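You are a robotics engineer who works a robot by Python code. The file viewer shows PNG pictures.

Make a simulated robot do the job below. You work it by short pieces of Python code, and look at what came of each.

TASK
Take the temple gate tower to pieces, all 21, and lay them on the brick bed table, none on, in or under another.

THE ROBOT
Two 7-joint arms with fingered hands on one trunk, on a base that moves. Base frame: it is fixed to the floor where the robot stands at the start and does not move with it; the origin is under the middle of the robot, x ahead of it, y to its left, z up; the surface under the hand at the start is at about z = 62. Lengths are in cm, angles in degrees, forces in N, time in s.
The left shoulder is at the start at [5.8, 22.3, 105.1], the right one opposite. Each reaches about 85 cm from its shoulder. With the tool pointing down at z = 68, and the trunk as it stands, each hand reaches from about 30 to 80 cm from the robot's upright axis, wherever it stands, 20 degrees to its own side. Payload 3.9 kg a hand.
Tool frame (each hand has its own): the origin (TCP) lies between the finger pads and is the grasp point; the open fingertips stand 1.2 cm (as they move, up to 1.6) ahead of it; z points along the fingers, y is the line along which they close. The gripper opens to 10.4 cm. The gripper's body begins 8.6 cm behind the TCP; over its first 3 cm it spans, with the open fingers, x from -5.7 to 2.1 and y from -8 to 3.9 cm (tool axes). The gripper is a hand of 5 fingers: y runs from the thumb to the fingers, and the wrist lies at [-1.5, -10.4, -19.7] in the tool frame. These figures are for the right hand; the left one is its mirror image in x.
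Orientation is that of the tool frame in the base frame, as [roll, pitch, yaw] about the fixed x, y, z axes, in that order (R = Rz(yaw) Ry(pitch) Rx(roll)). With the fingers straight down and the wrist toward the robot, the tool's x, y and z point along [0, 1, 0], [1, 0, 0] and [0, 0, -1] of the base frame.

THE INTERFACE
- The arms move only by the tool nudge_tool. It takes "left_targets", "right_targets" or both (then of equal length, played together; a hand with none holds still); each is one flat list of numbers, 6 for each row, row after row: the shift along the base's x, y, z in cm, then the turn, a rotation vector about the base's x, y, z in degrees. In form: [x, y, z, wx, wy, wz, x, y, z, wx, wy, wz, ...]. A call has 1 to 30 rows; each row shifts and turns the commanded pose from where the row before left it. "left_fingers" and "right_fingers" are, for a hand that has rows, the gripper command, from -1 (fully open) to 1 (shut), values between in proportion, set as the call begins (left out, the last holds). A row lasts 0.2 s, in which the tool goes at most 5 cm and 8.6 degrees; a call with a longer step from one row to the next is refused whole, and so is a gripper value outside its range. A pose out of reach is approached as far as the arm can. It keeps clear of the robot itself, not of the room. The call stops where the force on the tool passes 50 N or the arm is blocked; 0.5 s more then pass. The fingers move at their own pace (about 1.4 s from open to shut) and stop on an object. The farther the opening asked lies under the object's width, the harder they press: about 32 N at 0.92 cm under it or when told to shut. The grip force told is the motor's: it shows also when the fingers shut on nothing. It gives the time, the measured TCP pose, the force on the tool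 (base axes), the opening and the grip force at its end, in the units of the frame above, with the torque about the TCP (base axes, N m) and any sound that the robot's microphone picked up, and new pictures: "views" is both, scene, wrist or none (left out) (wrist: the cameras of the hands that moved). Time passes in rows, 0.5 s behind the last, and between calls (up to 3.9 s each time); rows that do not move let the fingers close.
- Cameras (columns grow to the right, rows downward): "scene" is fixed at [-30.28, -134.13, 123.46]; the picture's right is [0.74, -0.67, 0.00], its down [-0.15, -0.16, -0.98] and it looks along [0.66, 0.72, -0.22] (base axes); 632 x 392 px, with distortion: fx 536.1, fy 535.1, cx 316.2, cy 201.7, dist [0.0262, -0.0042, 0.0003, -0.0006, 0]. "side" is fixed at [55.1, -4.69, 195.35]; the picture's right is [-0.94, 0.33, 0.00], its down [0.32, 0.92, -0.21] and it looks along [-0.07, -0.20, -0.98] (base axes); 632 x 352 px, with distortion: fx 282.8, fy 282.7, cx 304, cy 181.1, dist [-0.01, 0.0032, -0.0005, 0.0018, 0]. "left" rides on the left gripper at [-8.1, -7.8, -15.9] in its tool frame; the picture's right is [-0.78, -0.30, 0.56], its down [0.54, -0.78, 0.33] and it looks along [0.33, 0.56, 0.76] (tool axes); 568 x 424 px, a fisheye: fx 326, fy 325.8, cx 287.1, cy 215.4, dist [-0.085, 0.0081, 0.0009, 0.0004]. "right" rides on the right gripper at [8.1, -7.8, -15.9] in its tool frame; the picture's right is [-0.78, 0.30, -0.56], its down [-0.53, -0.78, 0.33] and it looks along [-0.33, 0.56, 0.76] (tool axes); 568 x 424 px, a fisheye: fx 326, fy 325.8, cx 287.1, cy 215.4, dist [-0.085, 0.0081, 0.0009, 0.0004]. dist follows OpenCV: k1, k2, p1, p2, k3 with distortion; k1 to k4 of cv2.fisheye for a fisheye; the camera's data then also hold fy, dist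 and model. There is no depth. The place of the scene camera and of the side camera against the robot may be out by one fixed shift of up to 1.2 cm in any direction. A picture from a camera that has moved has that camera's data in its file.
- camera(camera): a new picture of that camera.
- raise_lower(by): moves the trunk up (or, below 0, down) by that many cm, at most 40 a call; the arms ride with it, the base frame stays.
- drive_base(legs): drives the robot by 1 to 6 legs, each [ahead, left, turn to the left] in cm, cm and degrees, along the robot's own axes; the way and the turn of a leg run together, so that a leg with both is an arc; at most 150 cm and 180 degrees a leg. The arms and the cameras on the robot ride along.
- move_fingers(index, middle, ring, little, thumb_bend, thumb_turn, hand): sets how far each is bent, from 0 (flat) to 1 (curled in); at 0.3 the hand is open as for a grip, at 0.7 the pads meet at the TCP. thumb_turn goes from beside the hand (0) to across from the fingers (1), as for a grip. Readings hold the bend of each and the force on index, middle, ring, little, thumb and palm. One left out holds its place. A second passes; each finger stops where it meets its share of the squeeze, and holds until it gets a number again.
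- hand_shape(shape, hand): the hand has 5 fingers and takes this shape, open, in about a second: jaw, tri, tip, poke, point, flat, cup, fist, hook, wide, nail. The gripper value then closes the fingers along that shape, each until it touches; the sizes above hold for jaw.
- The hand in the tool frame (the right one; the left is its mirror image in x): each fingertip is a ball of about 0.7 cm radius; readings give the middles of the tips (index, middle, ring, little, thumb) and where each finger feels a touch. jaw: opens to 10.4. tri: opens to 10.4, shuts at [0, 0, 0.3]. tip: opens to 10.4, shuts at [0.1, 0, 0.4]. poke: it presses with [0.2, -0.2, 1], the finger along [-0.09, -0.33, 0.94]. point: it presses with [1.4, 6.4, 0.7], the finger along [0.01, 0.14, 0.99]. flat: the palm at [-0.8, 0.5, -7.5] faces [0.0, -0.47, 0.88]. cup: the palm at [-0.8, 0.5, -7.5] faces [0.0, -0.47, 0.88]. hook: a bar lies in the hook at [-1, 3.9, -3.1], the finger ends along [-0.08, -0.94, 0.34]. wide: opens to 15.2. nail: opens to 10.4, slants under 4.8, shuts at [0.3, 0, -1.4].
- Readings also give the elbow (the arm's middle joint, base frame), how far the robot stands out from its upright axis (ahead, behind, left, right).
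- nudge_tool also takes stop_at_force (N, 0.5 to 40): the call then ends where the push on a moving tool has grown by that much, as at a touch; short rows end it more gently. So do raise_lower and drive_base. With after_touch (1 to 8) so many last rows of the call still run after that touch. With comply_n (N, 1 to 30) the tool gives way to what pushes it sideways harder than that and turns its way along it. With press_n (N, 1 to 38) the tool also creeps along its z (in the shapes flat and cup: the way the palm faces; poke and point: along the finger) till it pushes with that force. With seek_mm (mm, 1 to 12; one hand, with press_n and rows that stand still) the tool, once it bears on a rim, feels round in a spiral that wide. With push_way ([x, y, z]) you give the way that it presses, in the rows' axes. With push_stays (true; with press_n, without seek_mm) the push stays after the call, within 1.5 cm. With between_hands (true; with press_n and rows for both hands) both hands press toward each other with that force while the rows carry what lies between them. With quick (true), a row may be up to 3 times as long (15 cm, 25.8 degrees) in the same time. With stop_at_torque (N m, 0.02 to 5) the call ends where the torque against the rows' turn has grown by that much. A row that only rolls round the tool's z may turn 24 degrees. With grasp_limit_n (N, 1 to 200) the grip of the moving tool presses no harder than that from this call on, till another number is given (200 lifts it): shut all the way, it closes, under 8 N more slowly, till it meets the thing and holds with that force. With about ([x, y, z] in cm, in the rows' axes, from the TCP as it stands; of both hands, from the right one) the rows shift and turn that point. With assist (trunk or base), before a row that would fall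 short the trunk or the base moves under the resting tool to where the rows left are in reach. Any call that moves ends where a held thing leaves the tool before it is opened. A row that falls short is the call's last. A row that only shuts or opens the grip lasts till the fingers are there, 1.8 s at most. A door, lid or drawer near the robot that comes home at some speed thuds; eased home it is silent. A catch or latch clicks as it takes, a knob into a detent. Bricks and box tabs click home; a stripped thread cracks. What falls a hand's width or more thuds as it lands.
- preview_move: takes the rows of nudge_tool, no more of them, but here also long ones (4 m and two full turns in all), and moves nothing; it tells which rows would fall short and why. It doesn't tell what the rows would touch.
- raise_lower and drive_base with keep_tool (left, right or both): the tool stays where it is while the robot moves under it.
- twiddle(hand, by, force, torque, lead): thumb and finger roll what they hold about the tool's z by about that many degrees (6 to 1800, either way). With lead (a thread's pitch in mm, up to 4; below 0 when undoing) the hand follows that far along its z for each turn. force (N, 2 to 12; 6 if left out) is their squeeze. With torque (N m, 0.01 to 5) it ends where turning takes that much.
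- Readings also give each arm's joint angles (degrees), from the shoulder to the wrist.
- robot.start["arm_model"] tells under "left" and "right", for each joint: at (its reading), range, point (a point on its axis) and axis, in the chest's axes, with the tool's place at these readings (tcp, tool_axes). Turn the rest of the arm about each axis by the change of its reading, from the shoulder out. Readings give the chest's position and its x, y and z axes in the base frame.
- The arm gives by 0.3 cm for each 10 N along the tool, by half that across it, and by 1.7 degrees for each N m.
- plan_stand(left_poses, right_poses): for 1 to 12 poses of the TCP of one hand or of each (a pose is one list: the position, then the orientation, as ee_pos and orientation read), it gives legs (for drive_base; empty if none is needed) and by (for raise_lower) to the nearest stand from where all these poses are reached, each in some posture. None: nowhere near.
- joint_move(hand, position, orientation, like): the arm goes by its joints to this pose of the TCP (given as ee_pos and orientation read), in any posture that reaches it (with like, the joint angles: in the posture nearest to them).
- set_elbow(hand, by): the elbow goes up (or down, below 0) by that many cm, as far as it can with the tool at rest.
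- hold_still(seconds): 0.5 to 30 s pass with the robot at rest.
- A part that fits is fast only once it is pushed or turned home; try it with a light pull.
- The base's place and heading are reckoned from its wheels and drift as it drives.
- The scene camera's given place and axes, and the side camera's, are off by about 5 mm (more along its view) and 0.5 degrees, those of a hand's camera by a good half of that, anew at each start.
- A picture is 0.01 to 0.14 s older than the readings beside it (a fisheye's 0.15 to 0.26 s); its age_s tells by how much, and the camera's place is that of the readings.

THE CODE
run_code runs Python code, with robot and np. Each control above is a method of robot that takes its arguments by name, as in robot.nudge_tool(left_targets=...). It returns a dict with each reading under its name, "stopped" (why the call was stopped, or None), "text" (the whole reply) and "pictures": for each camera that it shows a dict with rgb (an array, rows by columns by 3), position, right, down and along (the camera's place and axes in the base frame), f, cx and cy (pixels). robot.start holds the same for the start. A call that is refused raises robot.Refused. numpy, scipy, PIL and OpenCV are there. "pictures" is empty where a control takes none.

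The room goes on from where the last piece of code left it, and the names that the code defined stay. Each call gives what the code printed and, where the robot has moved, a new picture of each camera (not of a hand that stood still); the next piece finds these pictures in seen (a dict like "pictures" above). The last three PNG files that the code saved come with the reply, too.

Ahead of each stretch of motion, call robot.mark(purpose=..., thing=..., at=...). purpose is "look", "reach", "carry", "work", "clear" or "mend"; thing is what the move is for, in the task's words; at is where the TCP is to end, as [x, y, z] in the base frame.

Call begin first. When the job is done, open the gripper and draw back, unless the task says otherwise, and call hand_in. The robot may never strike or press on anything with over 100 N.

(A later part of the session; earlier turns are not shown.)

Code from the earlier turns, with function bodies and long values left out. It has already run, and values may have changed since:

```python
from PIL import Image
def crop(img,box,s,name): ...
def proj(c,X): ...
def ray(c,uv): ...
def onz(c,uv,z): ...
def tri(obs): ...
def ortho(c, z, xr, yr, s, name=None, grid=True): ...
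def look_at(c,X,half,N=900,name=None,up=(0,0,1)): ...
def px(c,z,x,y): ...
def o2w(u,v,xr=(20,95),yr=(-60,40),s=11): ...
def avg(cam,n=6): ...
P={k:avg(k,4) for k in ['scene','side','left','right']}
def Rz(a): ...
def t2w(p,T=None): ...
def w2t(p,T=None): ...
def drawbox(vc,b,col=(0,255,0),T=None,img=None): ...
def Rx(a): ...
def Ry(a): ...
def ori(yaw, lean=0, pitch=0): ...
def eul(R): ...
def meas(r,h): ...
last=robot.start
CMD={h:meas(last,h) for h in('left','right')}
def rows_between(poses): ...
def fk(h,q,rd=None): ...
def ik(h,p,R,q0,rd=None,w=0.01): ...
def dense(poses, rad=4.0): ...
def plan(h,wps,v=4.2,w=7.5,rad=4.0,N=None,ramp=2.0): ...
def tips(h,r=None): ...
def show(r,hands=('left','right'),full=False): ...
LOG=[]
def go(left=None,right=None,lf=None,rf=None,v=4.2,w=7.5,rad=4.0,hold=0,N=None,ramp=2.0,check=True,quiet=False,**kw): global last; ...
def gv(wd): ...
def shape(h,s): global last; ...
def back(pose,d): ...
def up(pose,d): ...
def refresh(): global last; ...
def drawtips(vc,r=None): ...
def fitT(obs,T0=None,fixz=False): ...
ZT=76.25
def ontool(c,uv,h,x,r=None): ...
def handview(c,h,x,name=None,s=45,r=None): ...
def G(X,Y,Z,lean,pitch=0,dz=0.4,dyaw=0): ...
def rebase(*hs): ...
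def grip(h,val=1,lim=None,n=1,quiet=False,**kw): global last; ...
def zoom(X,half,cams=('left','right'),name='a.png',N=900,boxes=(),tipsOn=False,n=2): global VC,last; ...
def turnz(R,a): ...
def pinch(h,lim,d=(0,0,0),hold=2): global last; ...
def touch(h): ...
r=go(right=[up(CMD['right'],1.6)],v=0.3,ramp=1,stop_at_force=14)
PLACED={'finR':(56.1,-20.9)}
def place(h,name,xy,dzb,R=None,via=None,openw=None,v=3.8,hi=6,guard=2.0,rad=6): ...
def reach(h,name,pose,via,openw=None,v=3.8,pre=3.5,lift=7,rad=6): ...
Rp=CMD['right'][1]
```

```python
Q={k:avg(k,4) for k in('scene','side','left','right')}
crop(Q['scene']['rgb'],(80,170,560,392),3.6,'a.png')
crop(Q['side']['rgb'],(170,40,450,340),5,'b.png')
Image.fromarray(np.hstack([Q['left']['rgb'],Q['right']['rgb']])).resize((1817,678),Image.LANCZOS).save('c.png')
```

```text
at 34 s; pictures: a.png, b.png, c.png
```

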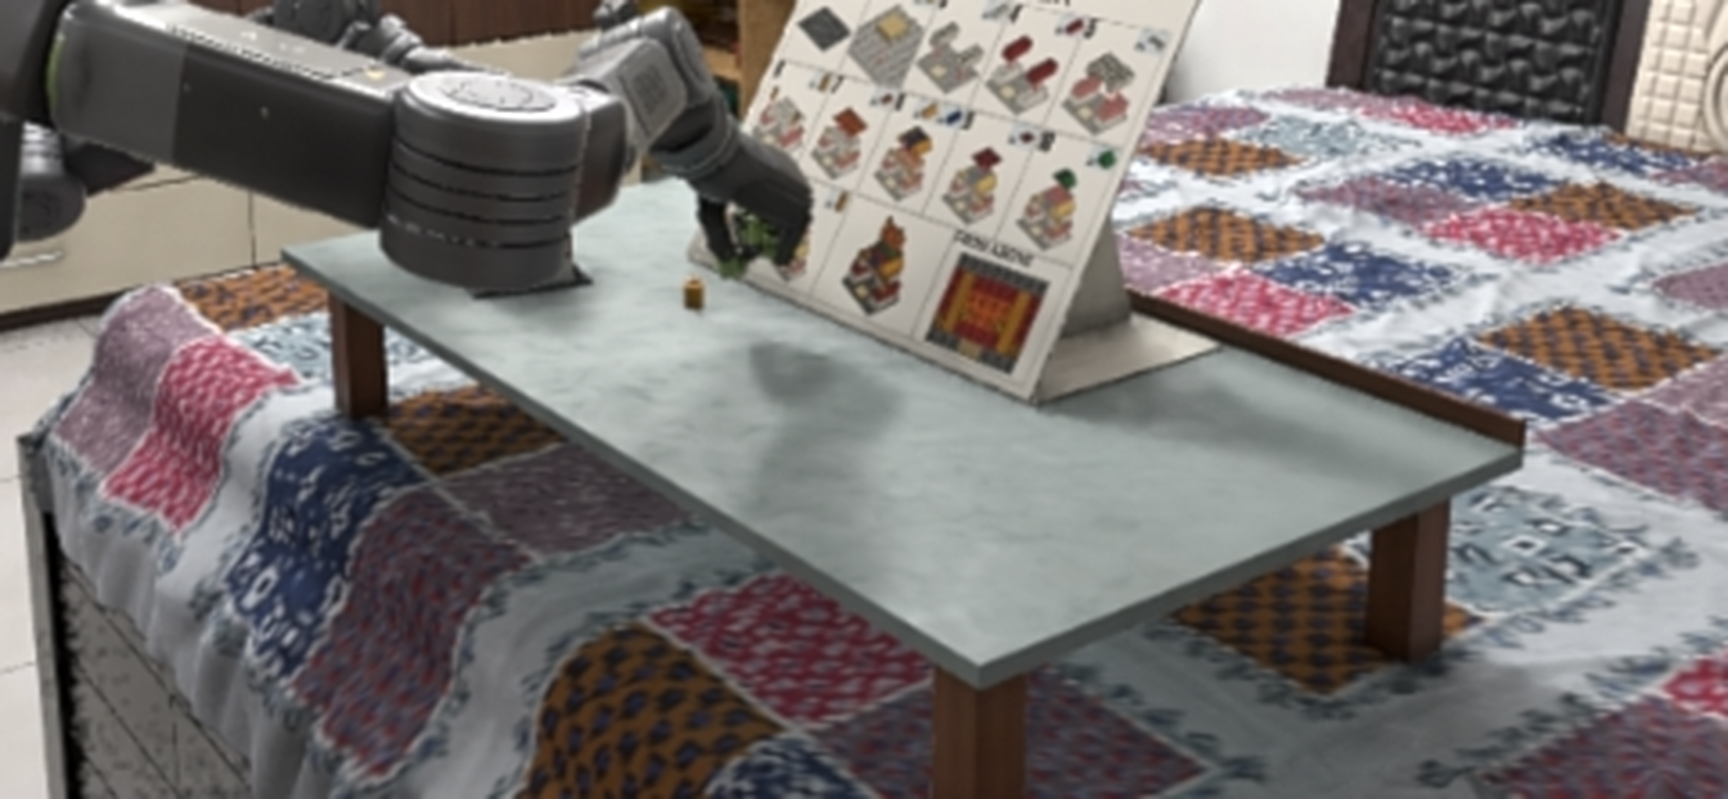

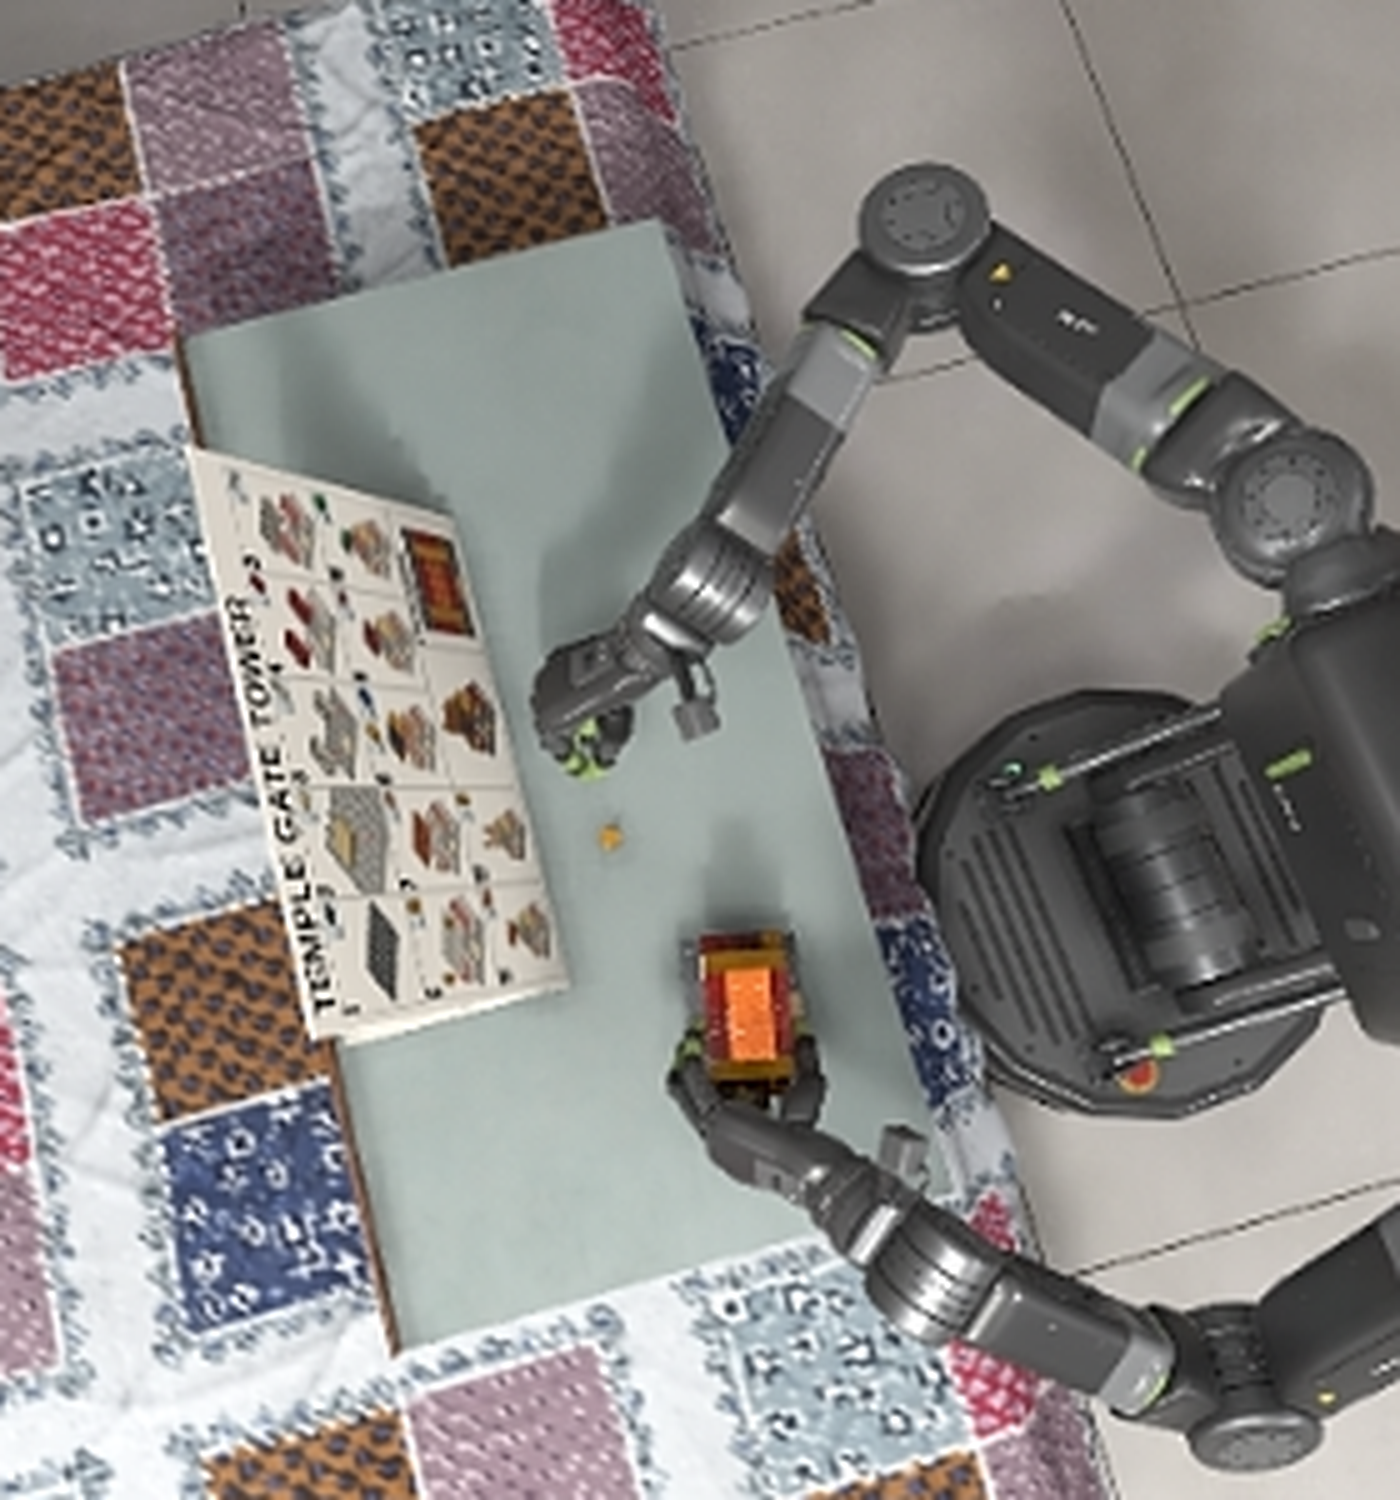

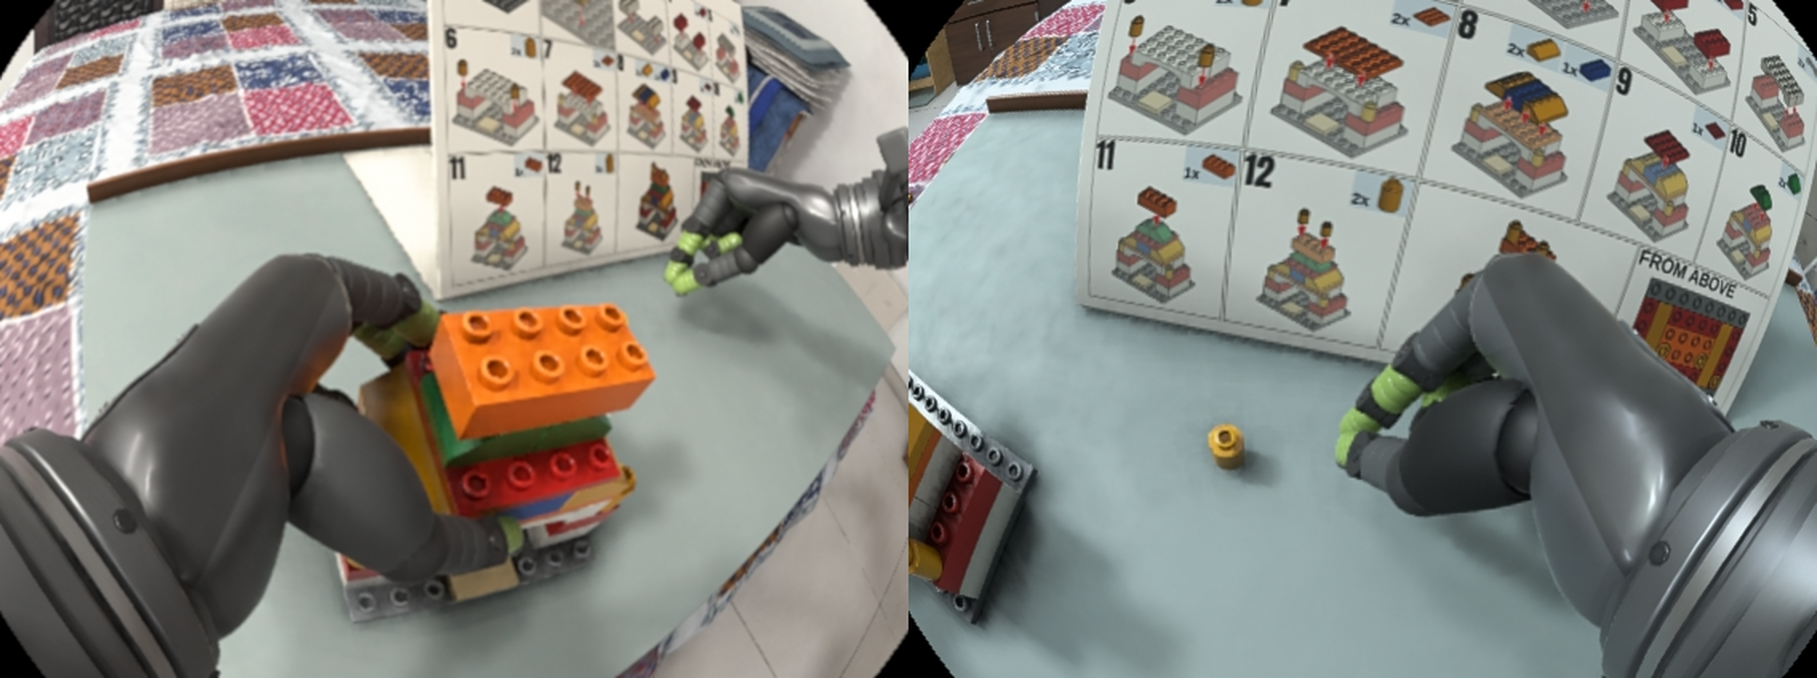

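```python
Q['side']=avg('side',10);Q['scene']=avg('scene',10)
def diffim(a,b):
    a=a.astype(float);b=b.astype(float)
    g=np.median(a.reshape(-1,3),0)/np.median(b.reshape(-1,3),0)
    d=a-b*g; return d
for k,nm in(('side','a.png'),('scene','b.png')):
    d=diffim(Q[k]['rgb'],P[k]['rgb'])
    im=np.clip(128+d*2.5,0,255).astype(np.uint8)
    Image.fromarray(im).resize((im.shape[1]*3,im.shape[0]*3),Image.BICUBIC).save(nm)
Image.fromarray(Q['side']['rgb']).resize((632*3,352*3),Image.BICUBIC).save('c.png')
print(LOG[-1]['text'])
```

```text
t: 33.4
left_ee_pos: [51.52, -2.02, 84.09]
left_orientation: [-179.9, 50.1, 74.8]
left_wrist_force: [-0.6, 0.8, 0.9]
left_moment: [-0.01, 0.04, -0.04]
left_grip_width: 5.17
left_gripper_force: 25.4
left_shape: tri
left_bend: [0.49, 0.5, 1.0, 1.0, 0.51, 1.0]
left_finger forces: [13.6, 11.2, 0.0, 0.1, 25.1, 0.0]
left_fingertips: [[-0.78, 3.43, 0.46], [0.88, 3.45, 0.42], [2.42, -0.39, -6.64], [3.74, -0.62, -7.03], [0.0, -3.85, 0.28]]
left_touch: [[-0.72, 2.97, 0.44], [0.8, 3.03, 0.35], -, -, [-0.04, -3.47, 0.3]]
left_joint angles: [46.9, 23.7, -34.8, 105.9, 59.9, -62.7, 48.0]
left_elbow: [25.51, 34.38, 81.66]
right_ee_pos: [56.0, -26.02, 81.26]
right_orientation: [-179.9, -25.0, 74.4]
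right_wrist_force: [0.8, 0.4, 0.0]
right_moment: [0.0, 0.04, -0.01]
right_grip_width: 0.0
right_gripper_force: 6.6
right_shape: tip
right_bend: [0.65, 0.93, 0.95, 0.96, 0.7, 1.0]
right_finger forces: [0.0, 0.0, 0.1, 0.0, 0.0, 0.0]
right_fingertips: [[0.13, 0.85, 0.54], [-0.83, -0.42, -4.75], [-2.5, -0.73, -5.61], [-3.63, -0.85, -6.23], [0.05, -0.73, 0.26]]
right_joint angles: [74.0, 66.1, -70.2, 110.2, -125.3, 52.7, -105.2]
right_elbow: [19.81, -51.55, 99.22]
right joints allow a turn about the tool's z of: [310.0, -30.0]
trunk travel left (down, up): [-17.5, 21.7]
robot x, y, heading: [-0.1, -0.04, -0.1]
stands out: [59.7, 42.4, 41.8, 58.9]
chest position: [2.03, -0.12, 105.71]
chest axes: [[0.9857, 0.0001, -0.1688], [0.0001, 1.0, 0.001], [0.1688, -0.001, 0.9857]]
heard: thud
stopped in row 12 (right hand): the held thing left the tool; the commanded pose is now the measured one
at 34 s; pictures: a.png, b.png, c.png
```

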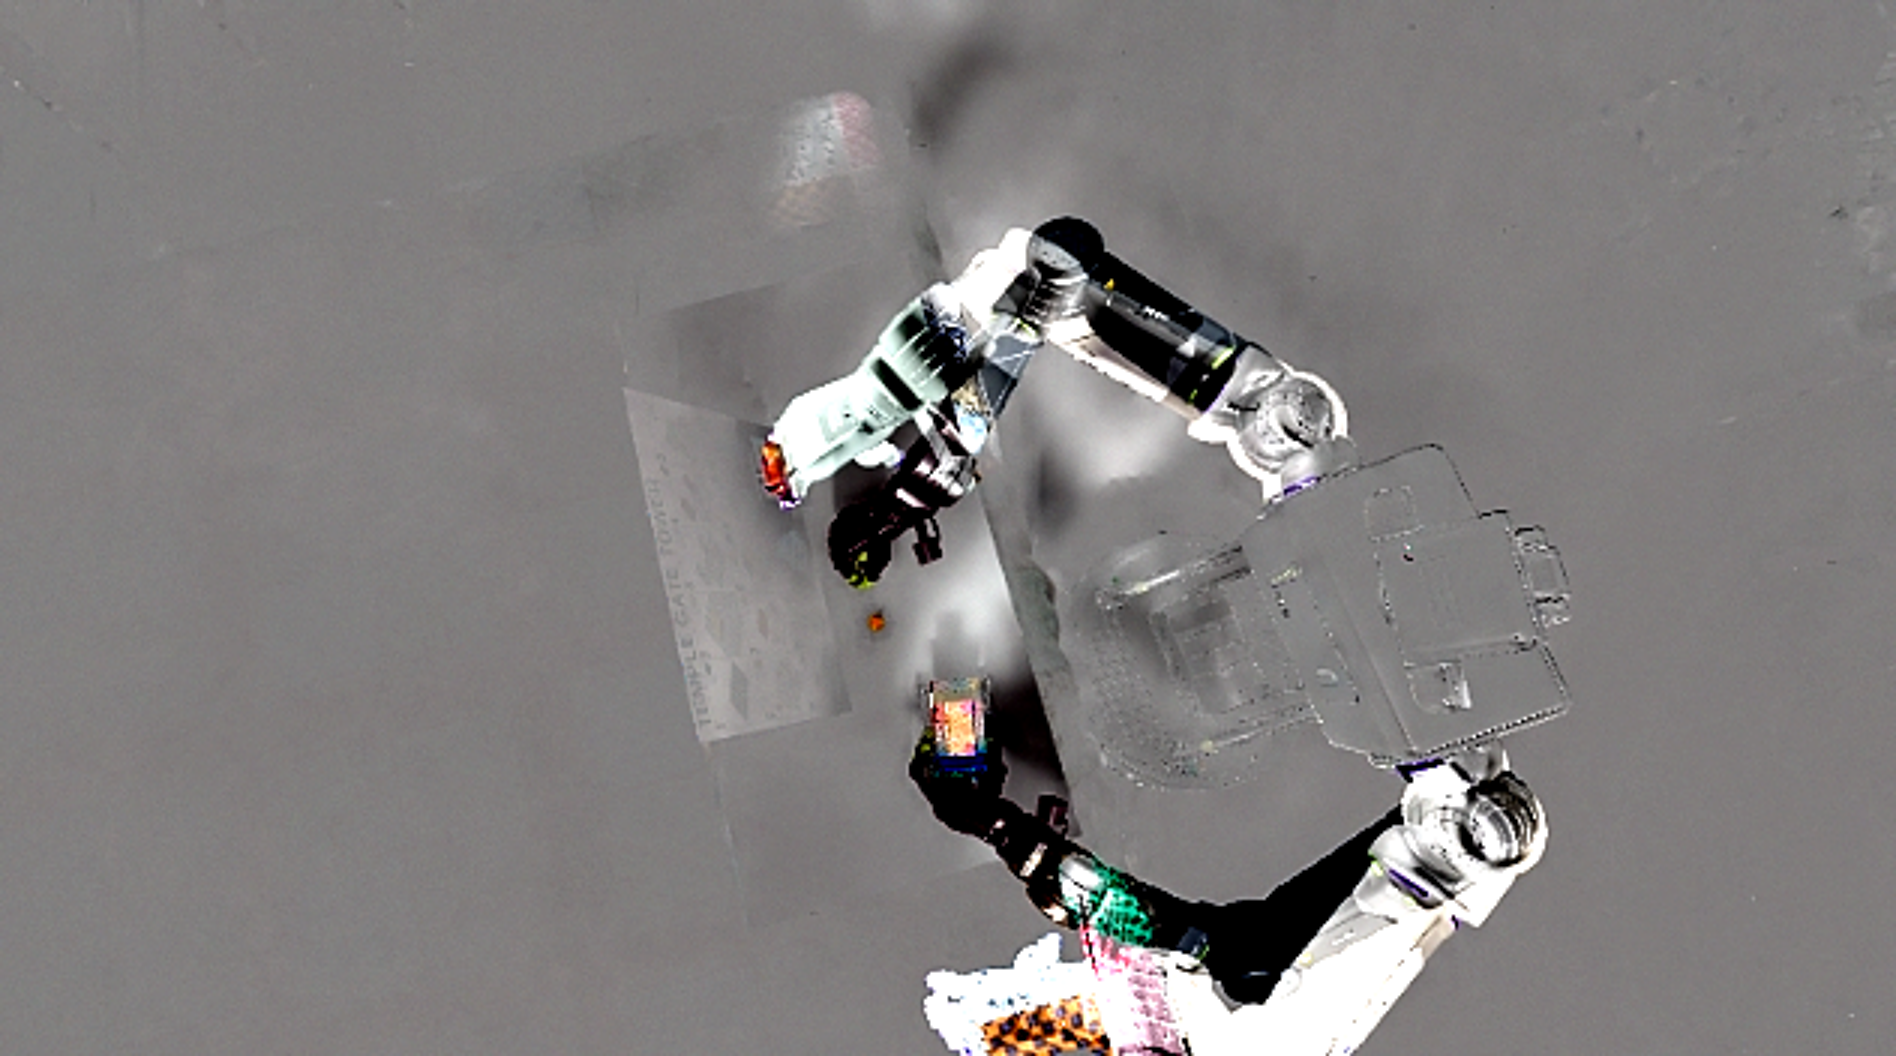

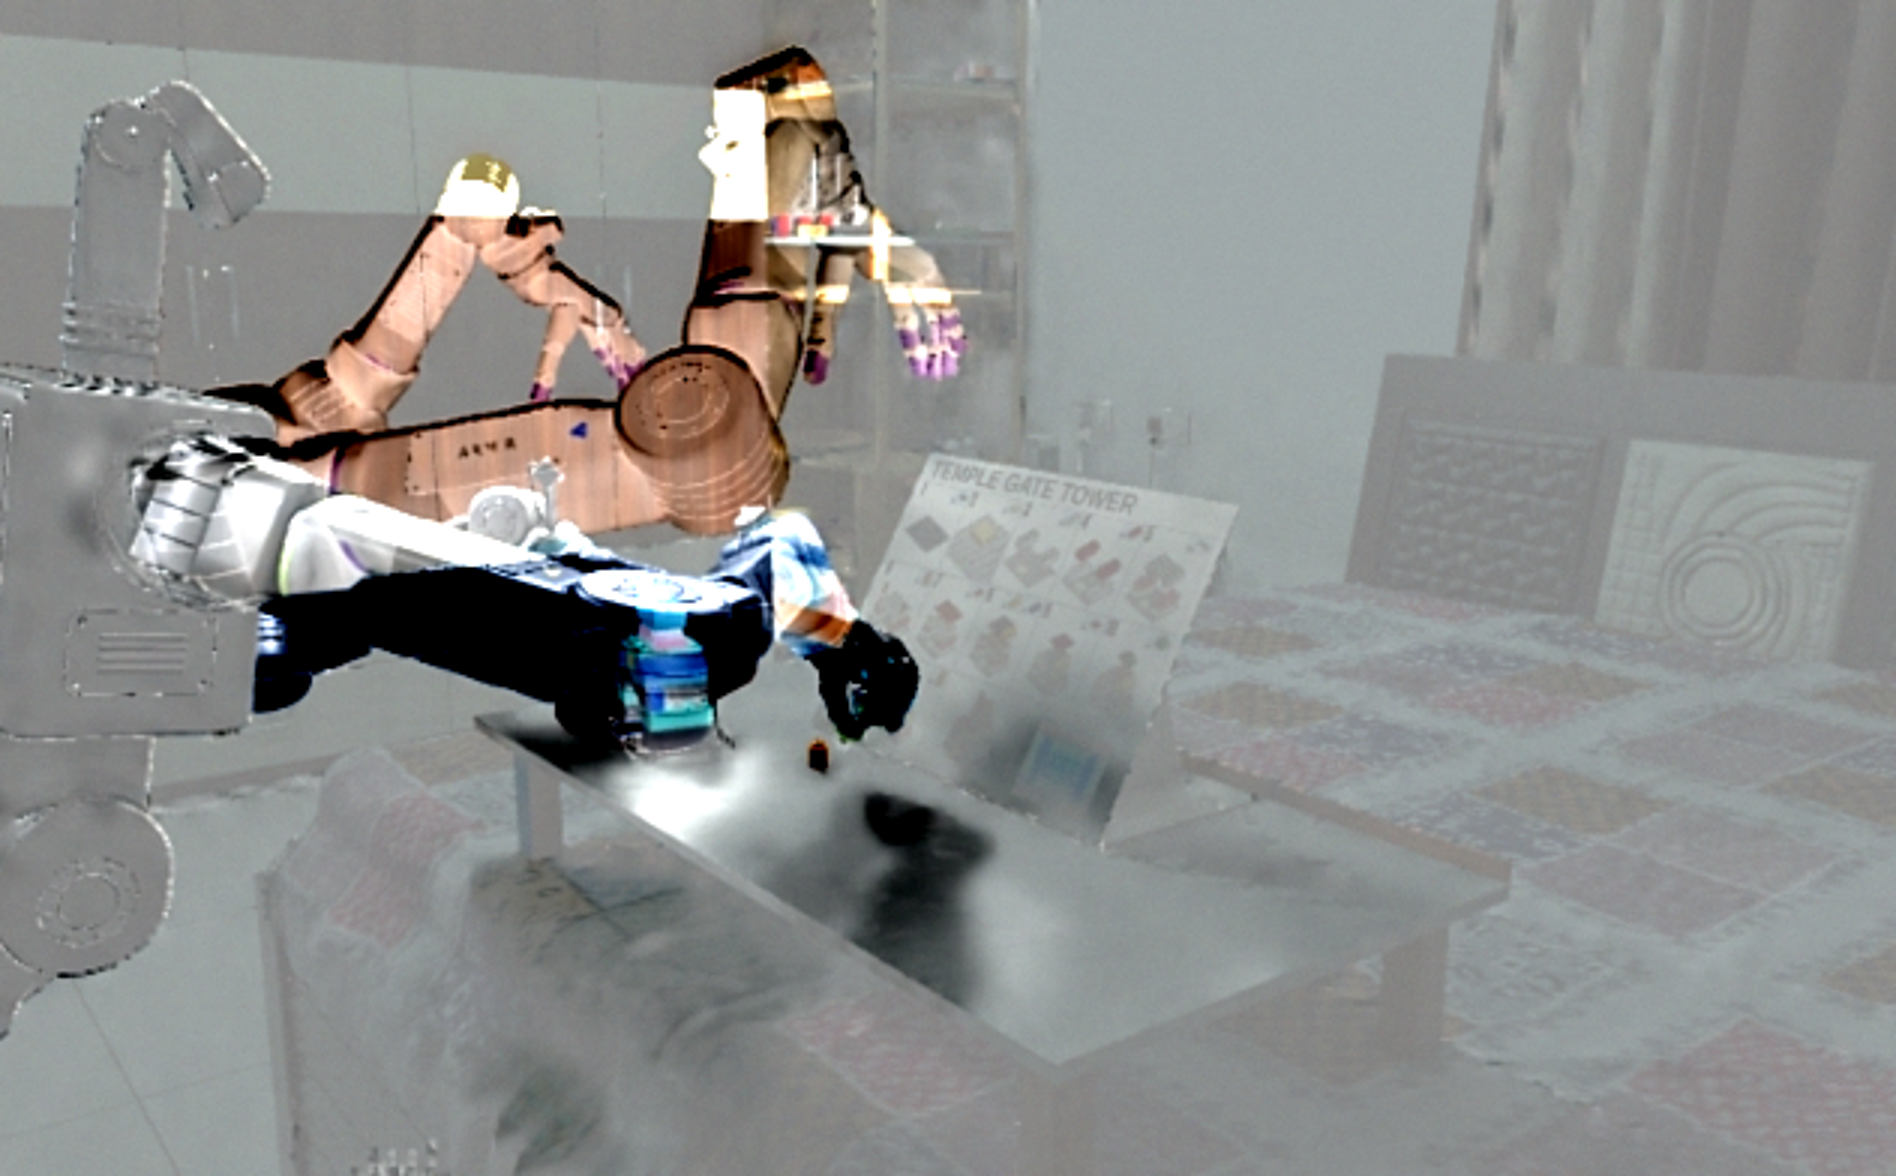

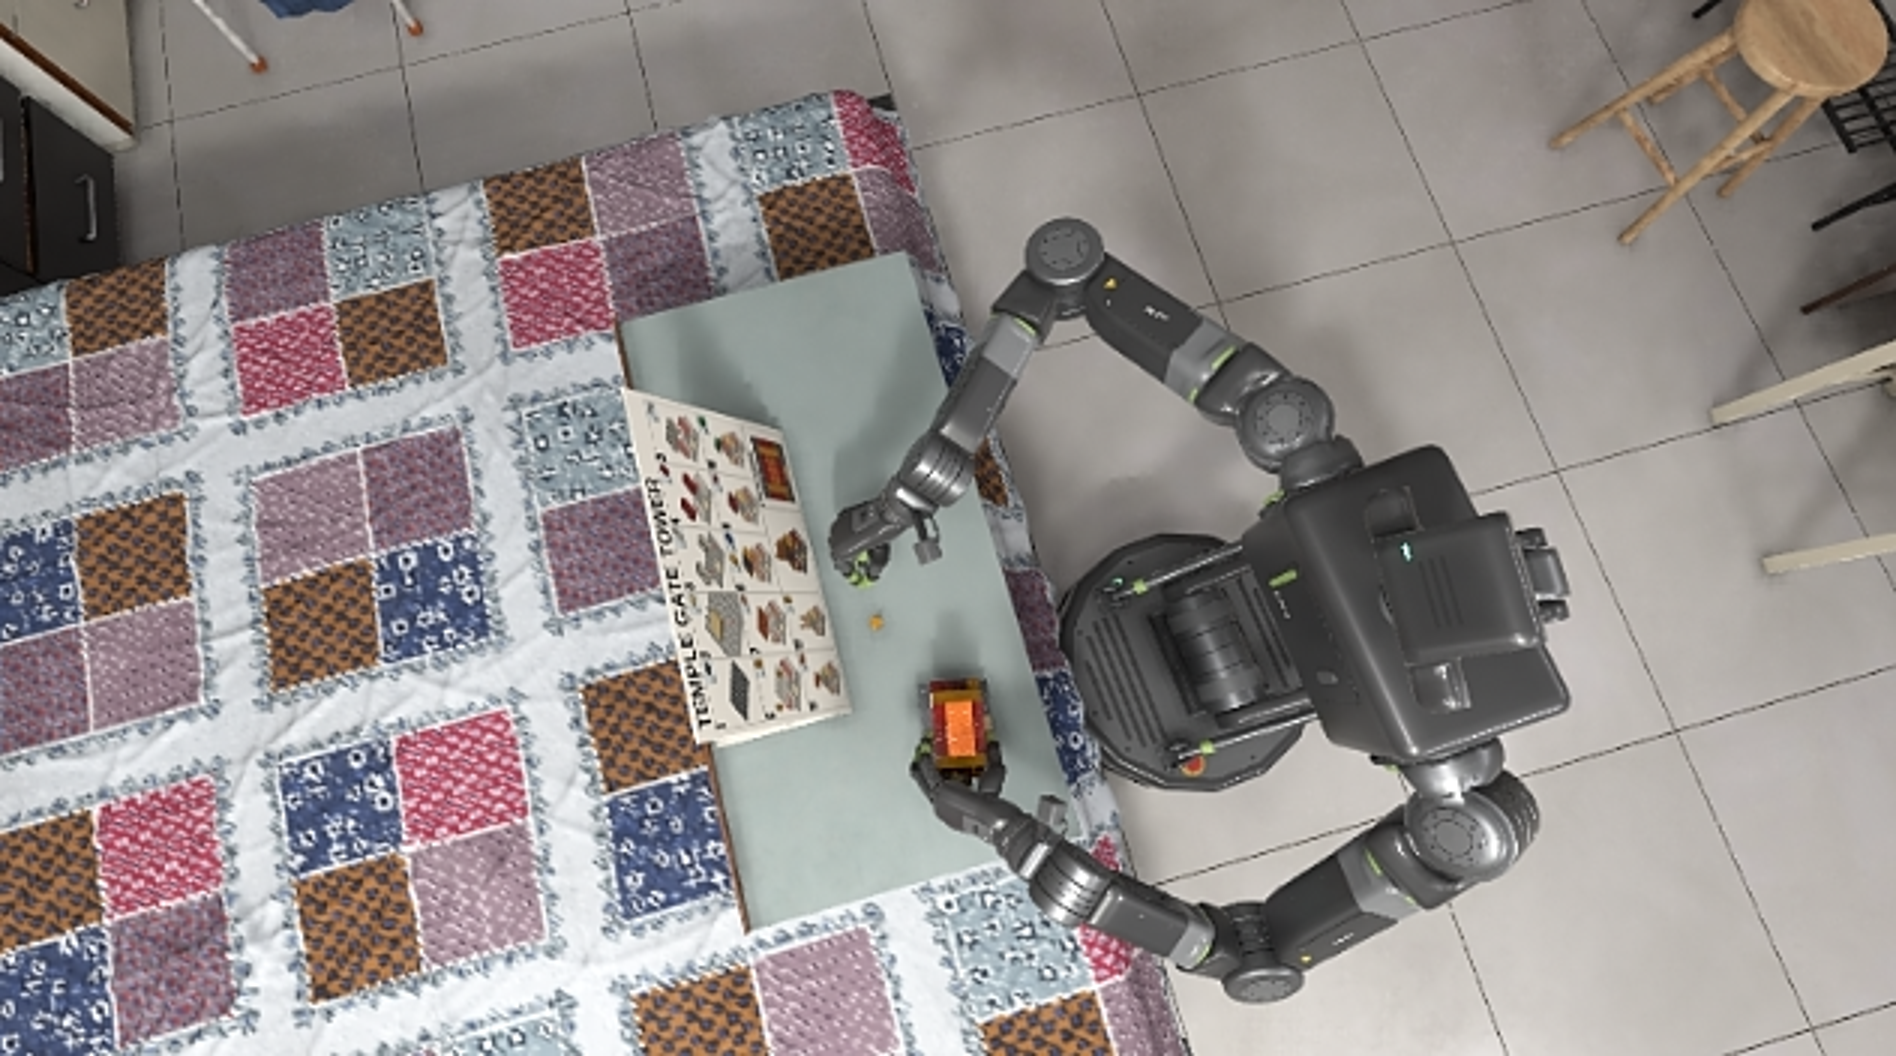

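```python
r=robot.camera(camera='left'); print(r['text'][-400:], r.keys())
Q['left']=avg('left',6);Q['right']=avg('right',6)
Image.fromarray(Q['left']['rgb']).resize((568*3,424*3),Image.LANCZOS).save('a.png')
Image.fromarray(Q['right']['rgb']).resize((568*3,424*3),Image.LANCZOS).save('b.png')
crop(Q['side']['rgb'],(280,230,440,352),11,'c.png')
```

```text
taken dict_keys(['stopped', 'text', 'taken', 'pictures'])
at 34 s; pictures: a.png, b.png, c.png
```

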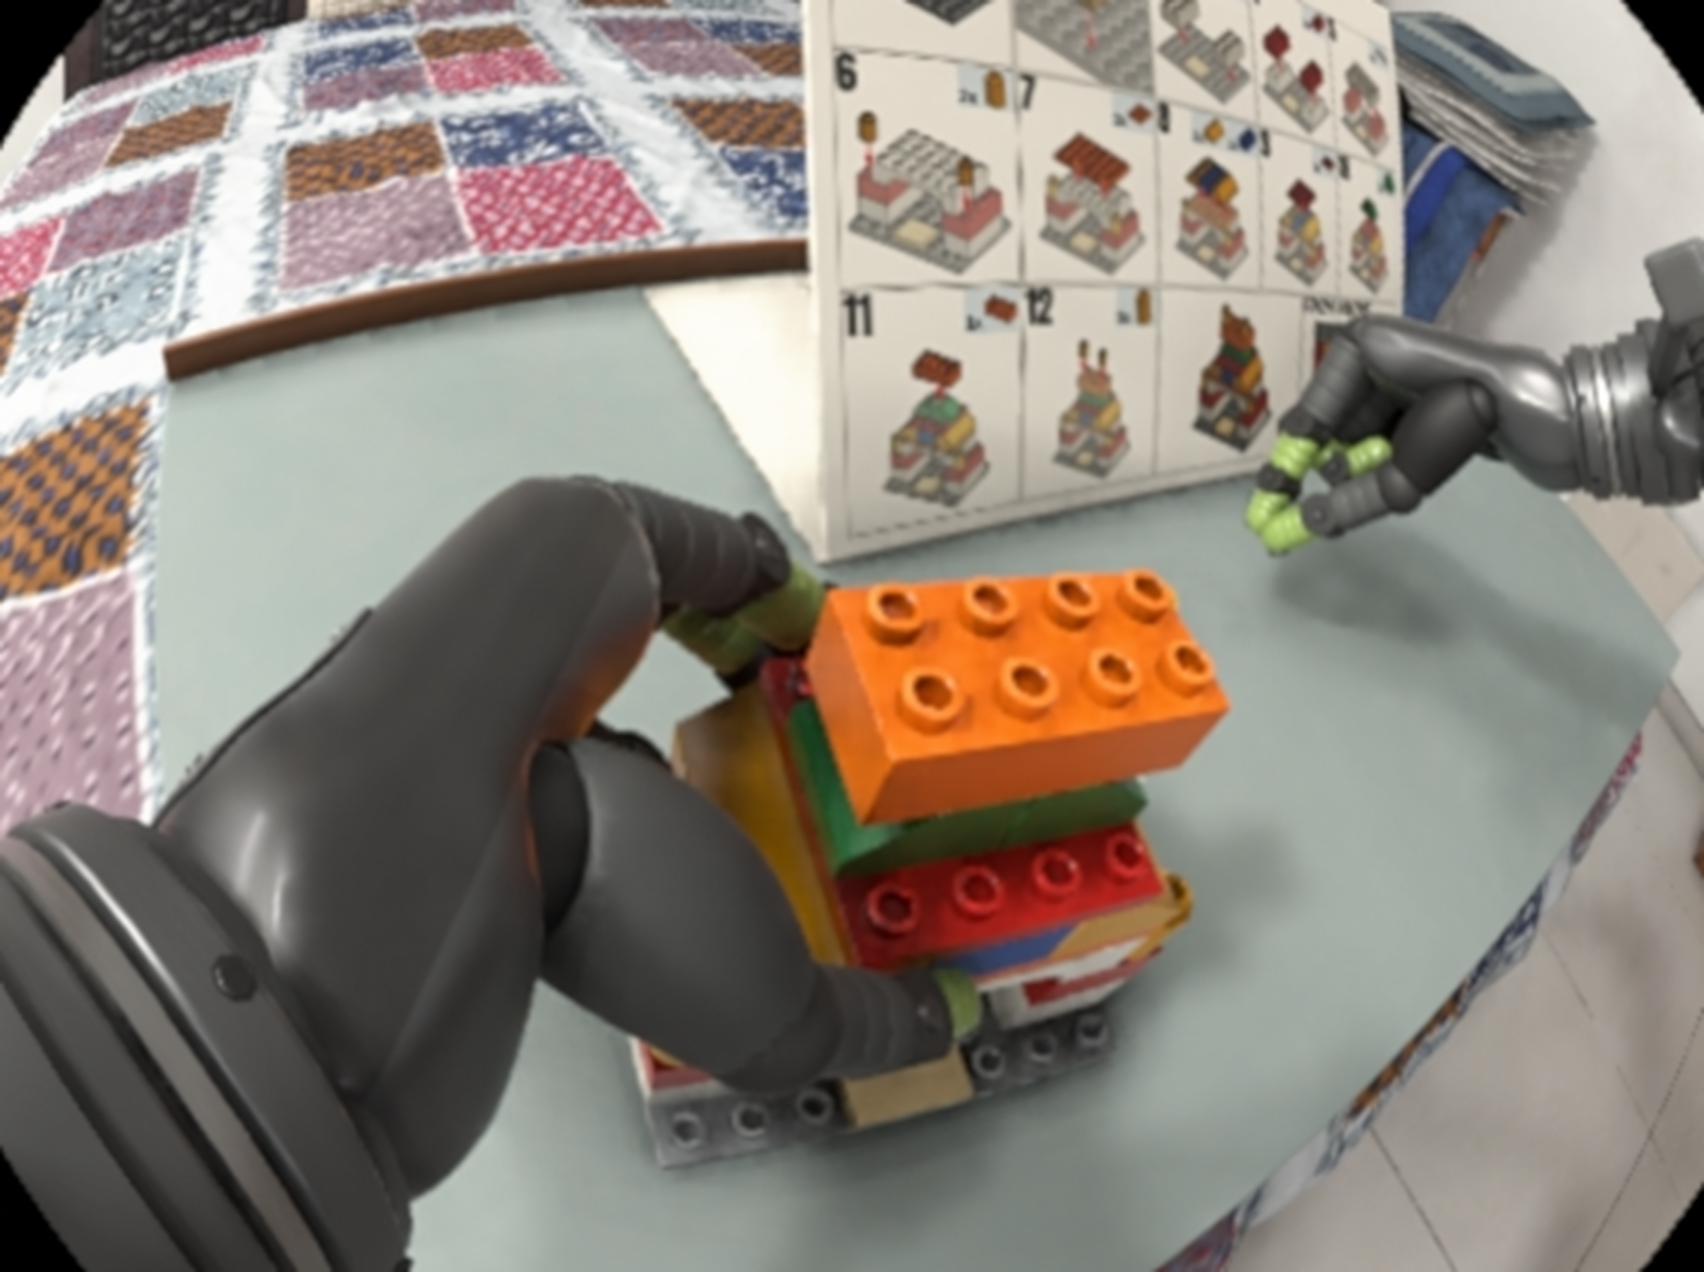

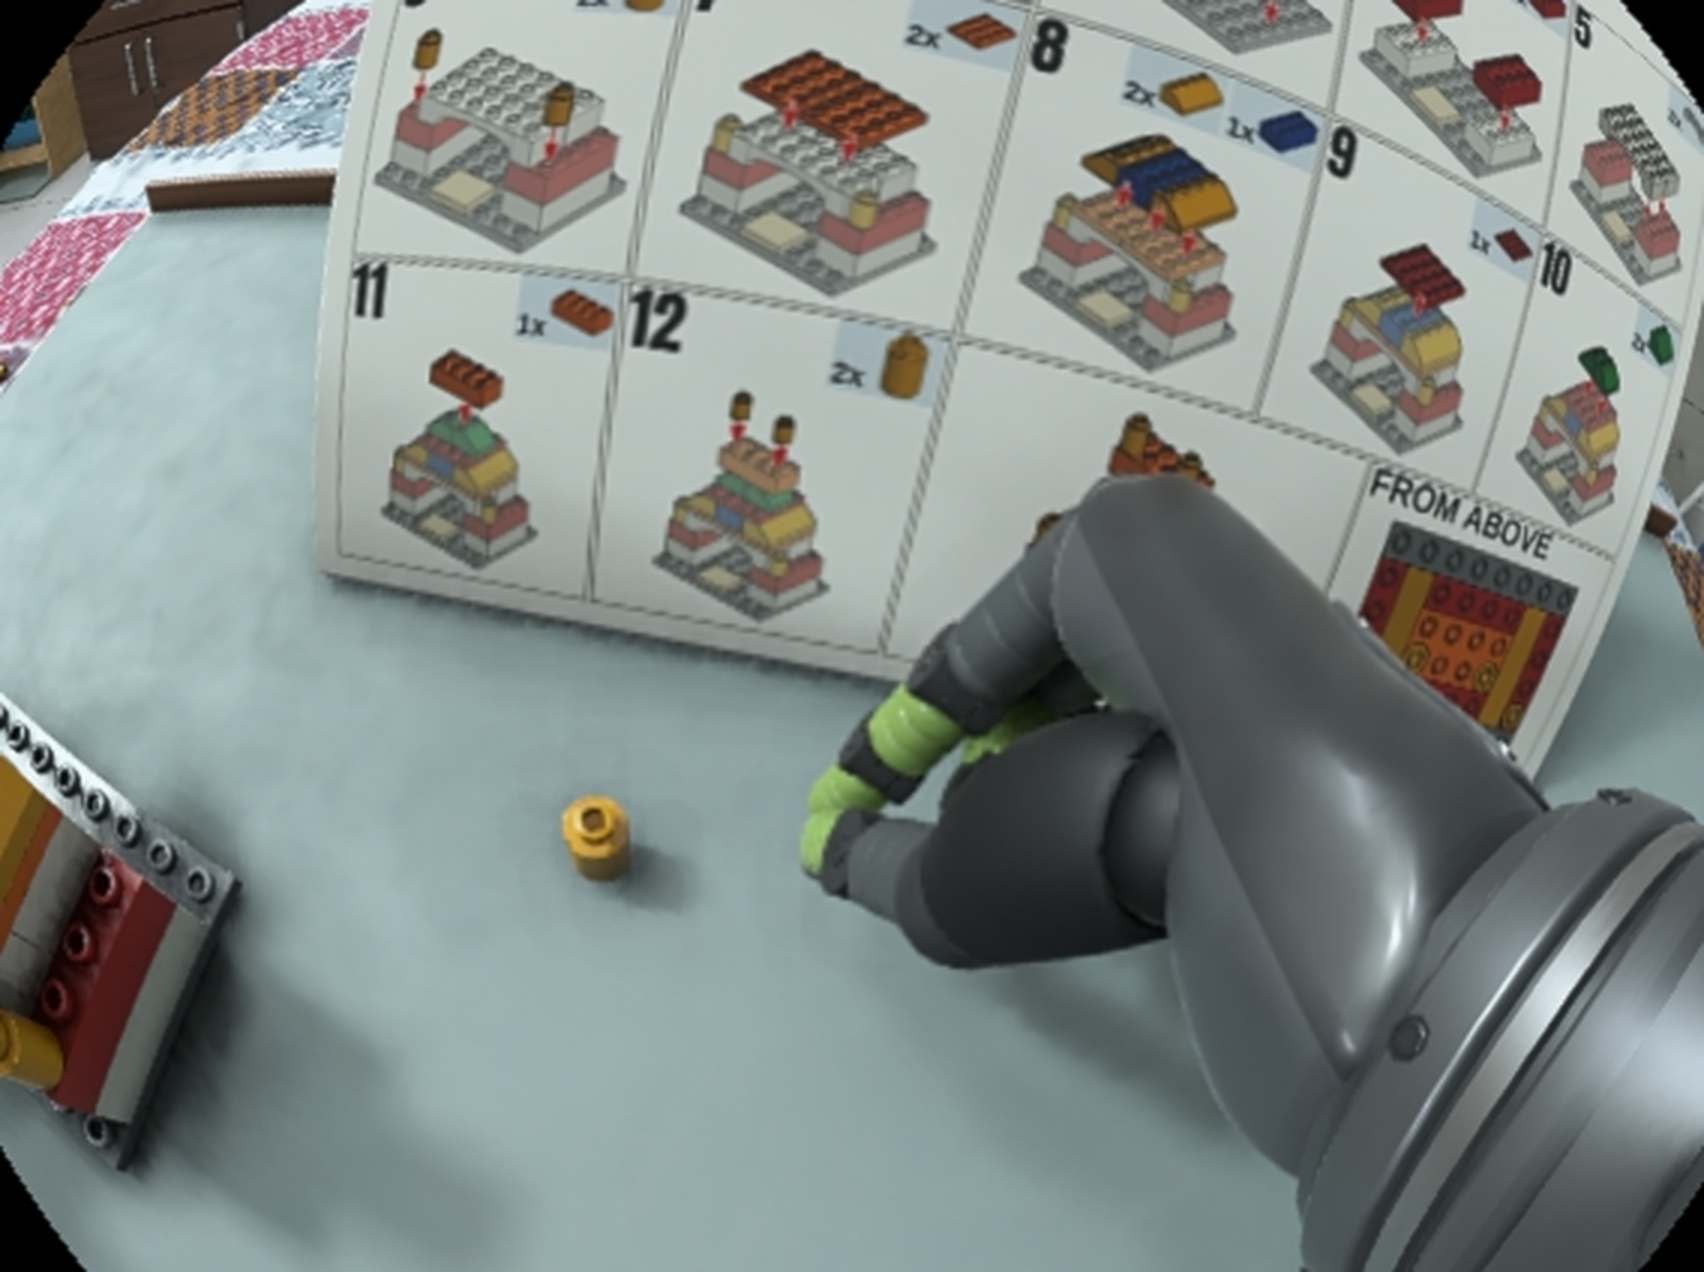

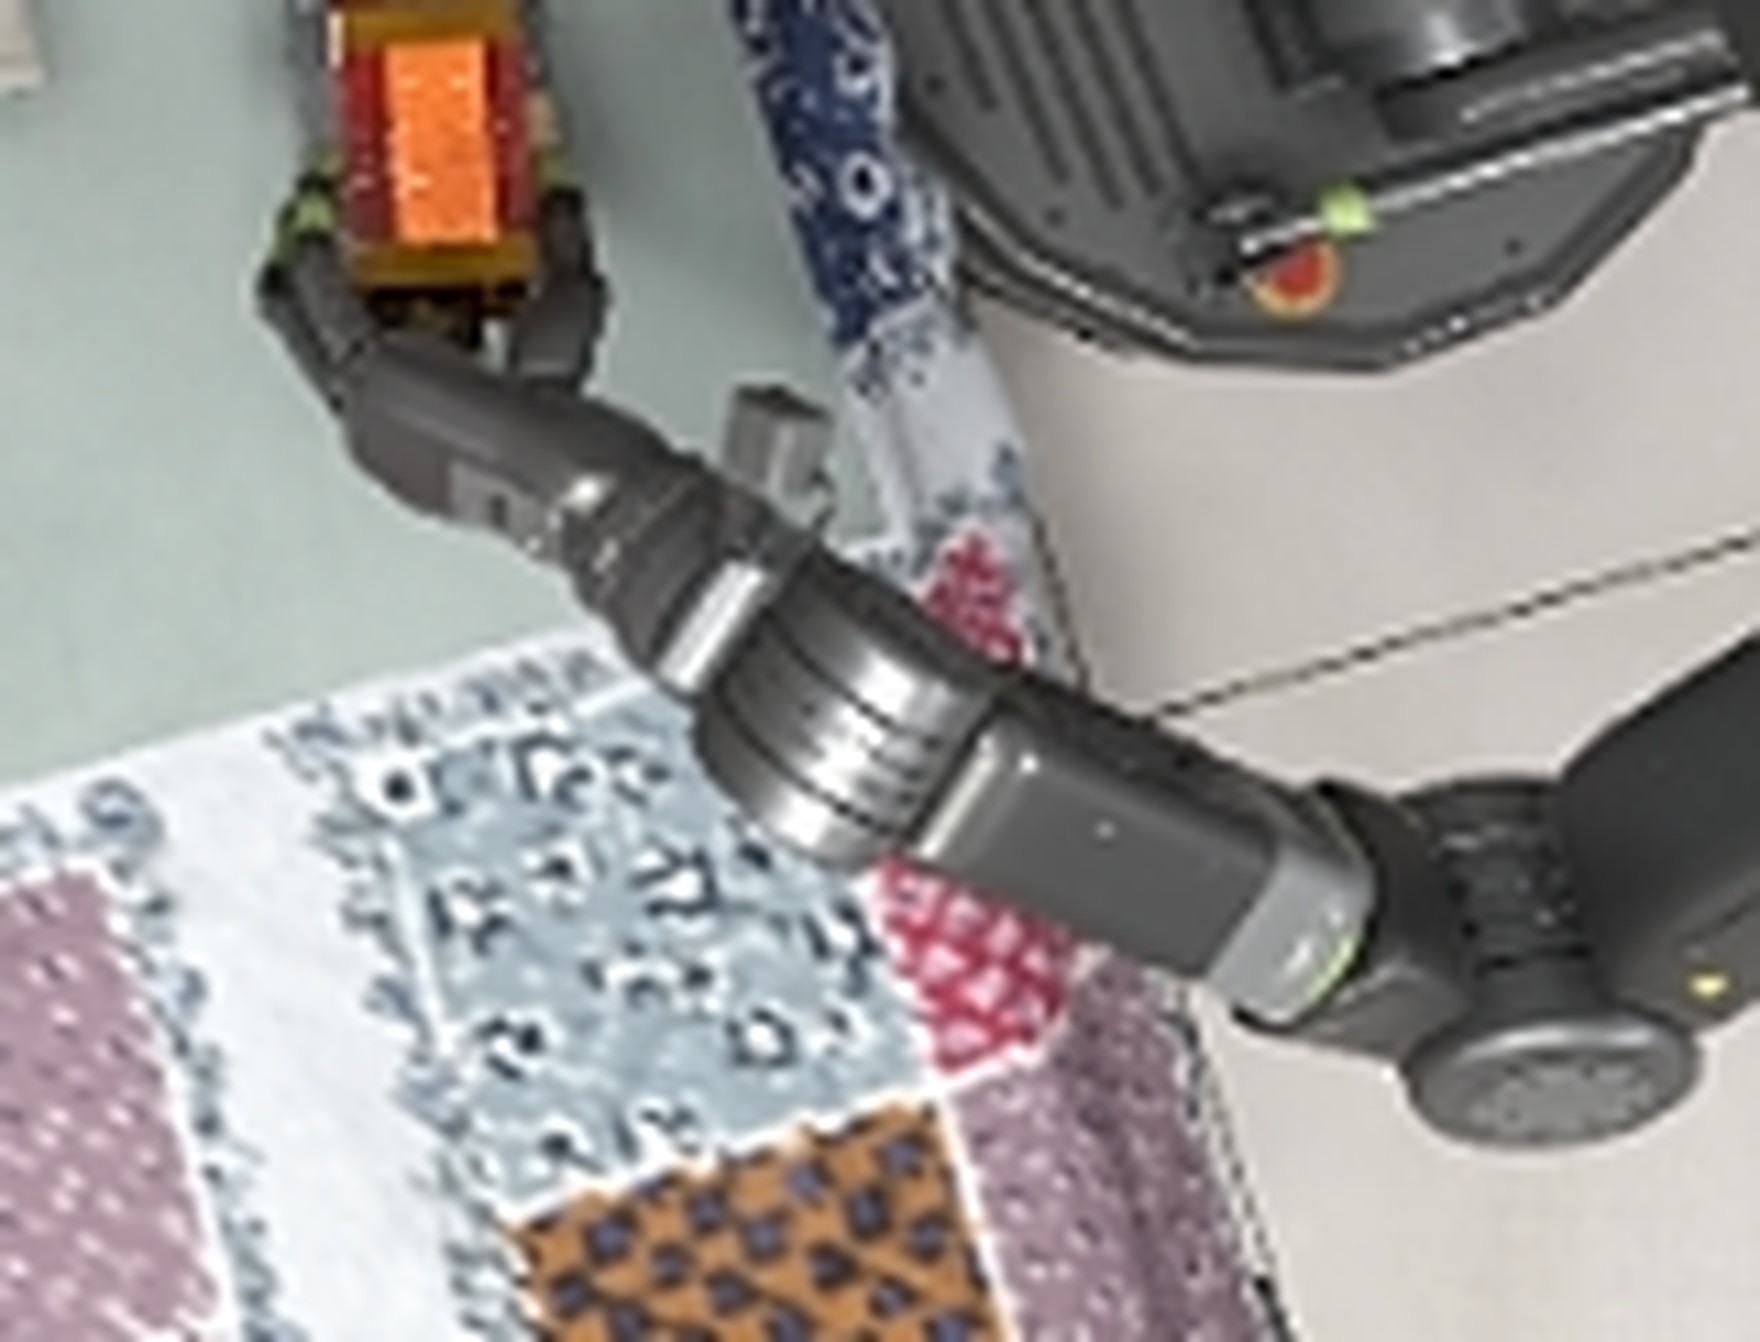

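```python
for z in (63,66,70): 
    X=onz(Q['right'],(0.5,123.5),z); print(X,proj(Q['side'],X),proj(Q['scene'],X),proj(Q['left'],X))
a=Image.fromarray(Q['right']['rgb']).crop((0,60,70,170)).resize((700,1100),Image.BICUBIC); a.save('a.png')
a=ortho(P['left'],62,(40,140),(10,90),9); b=ortho(Q['right'],62,(40,140),(10,90),9)
Image.fromarray(np.hstack([a,b])).save('b.png')
```

```text
[86.58 35.72 63.  ] [[265.48 358.19]] [[246.55 237.26]] [[-26.07 227.37]]
[83.44 30.81 66.  ] [[268.09 346.14]] [[246.97 234.02]] [[-16.1  222.19]]
[79.25 24.27 70.  ] [[271.7  329.48]] [[247.57 229.38]] [[  1.49 213.48]]
at 34 s; pictures: a.png, b.png
```

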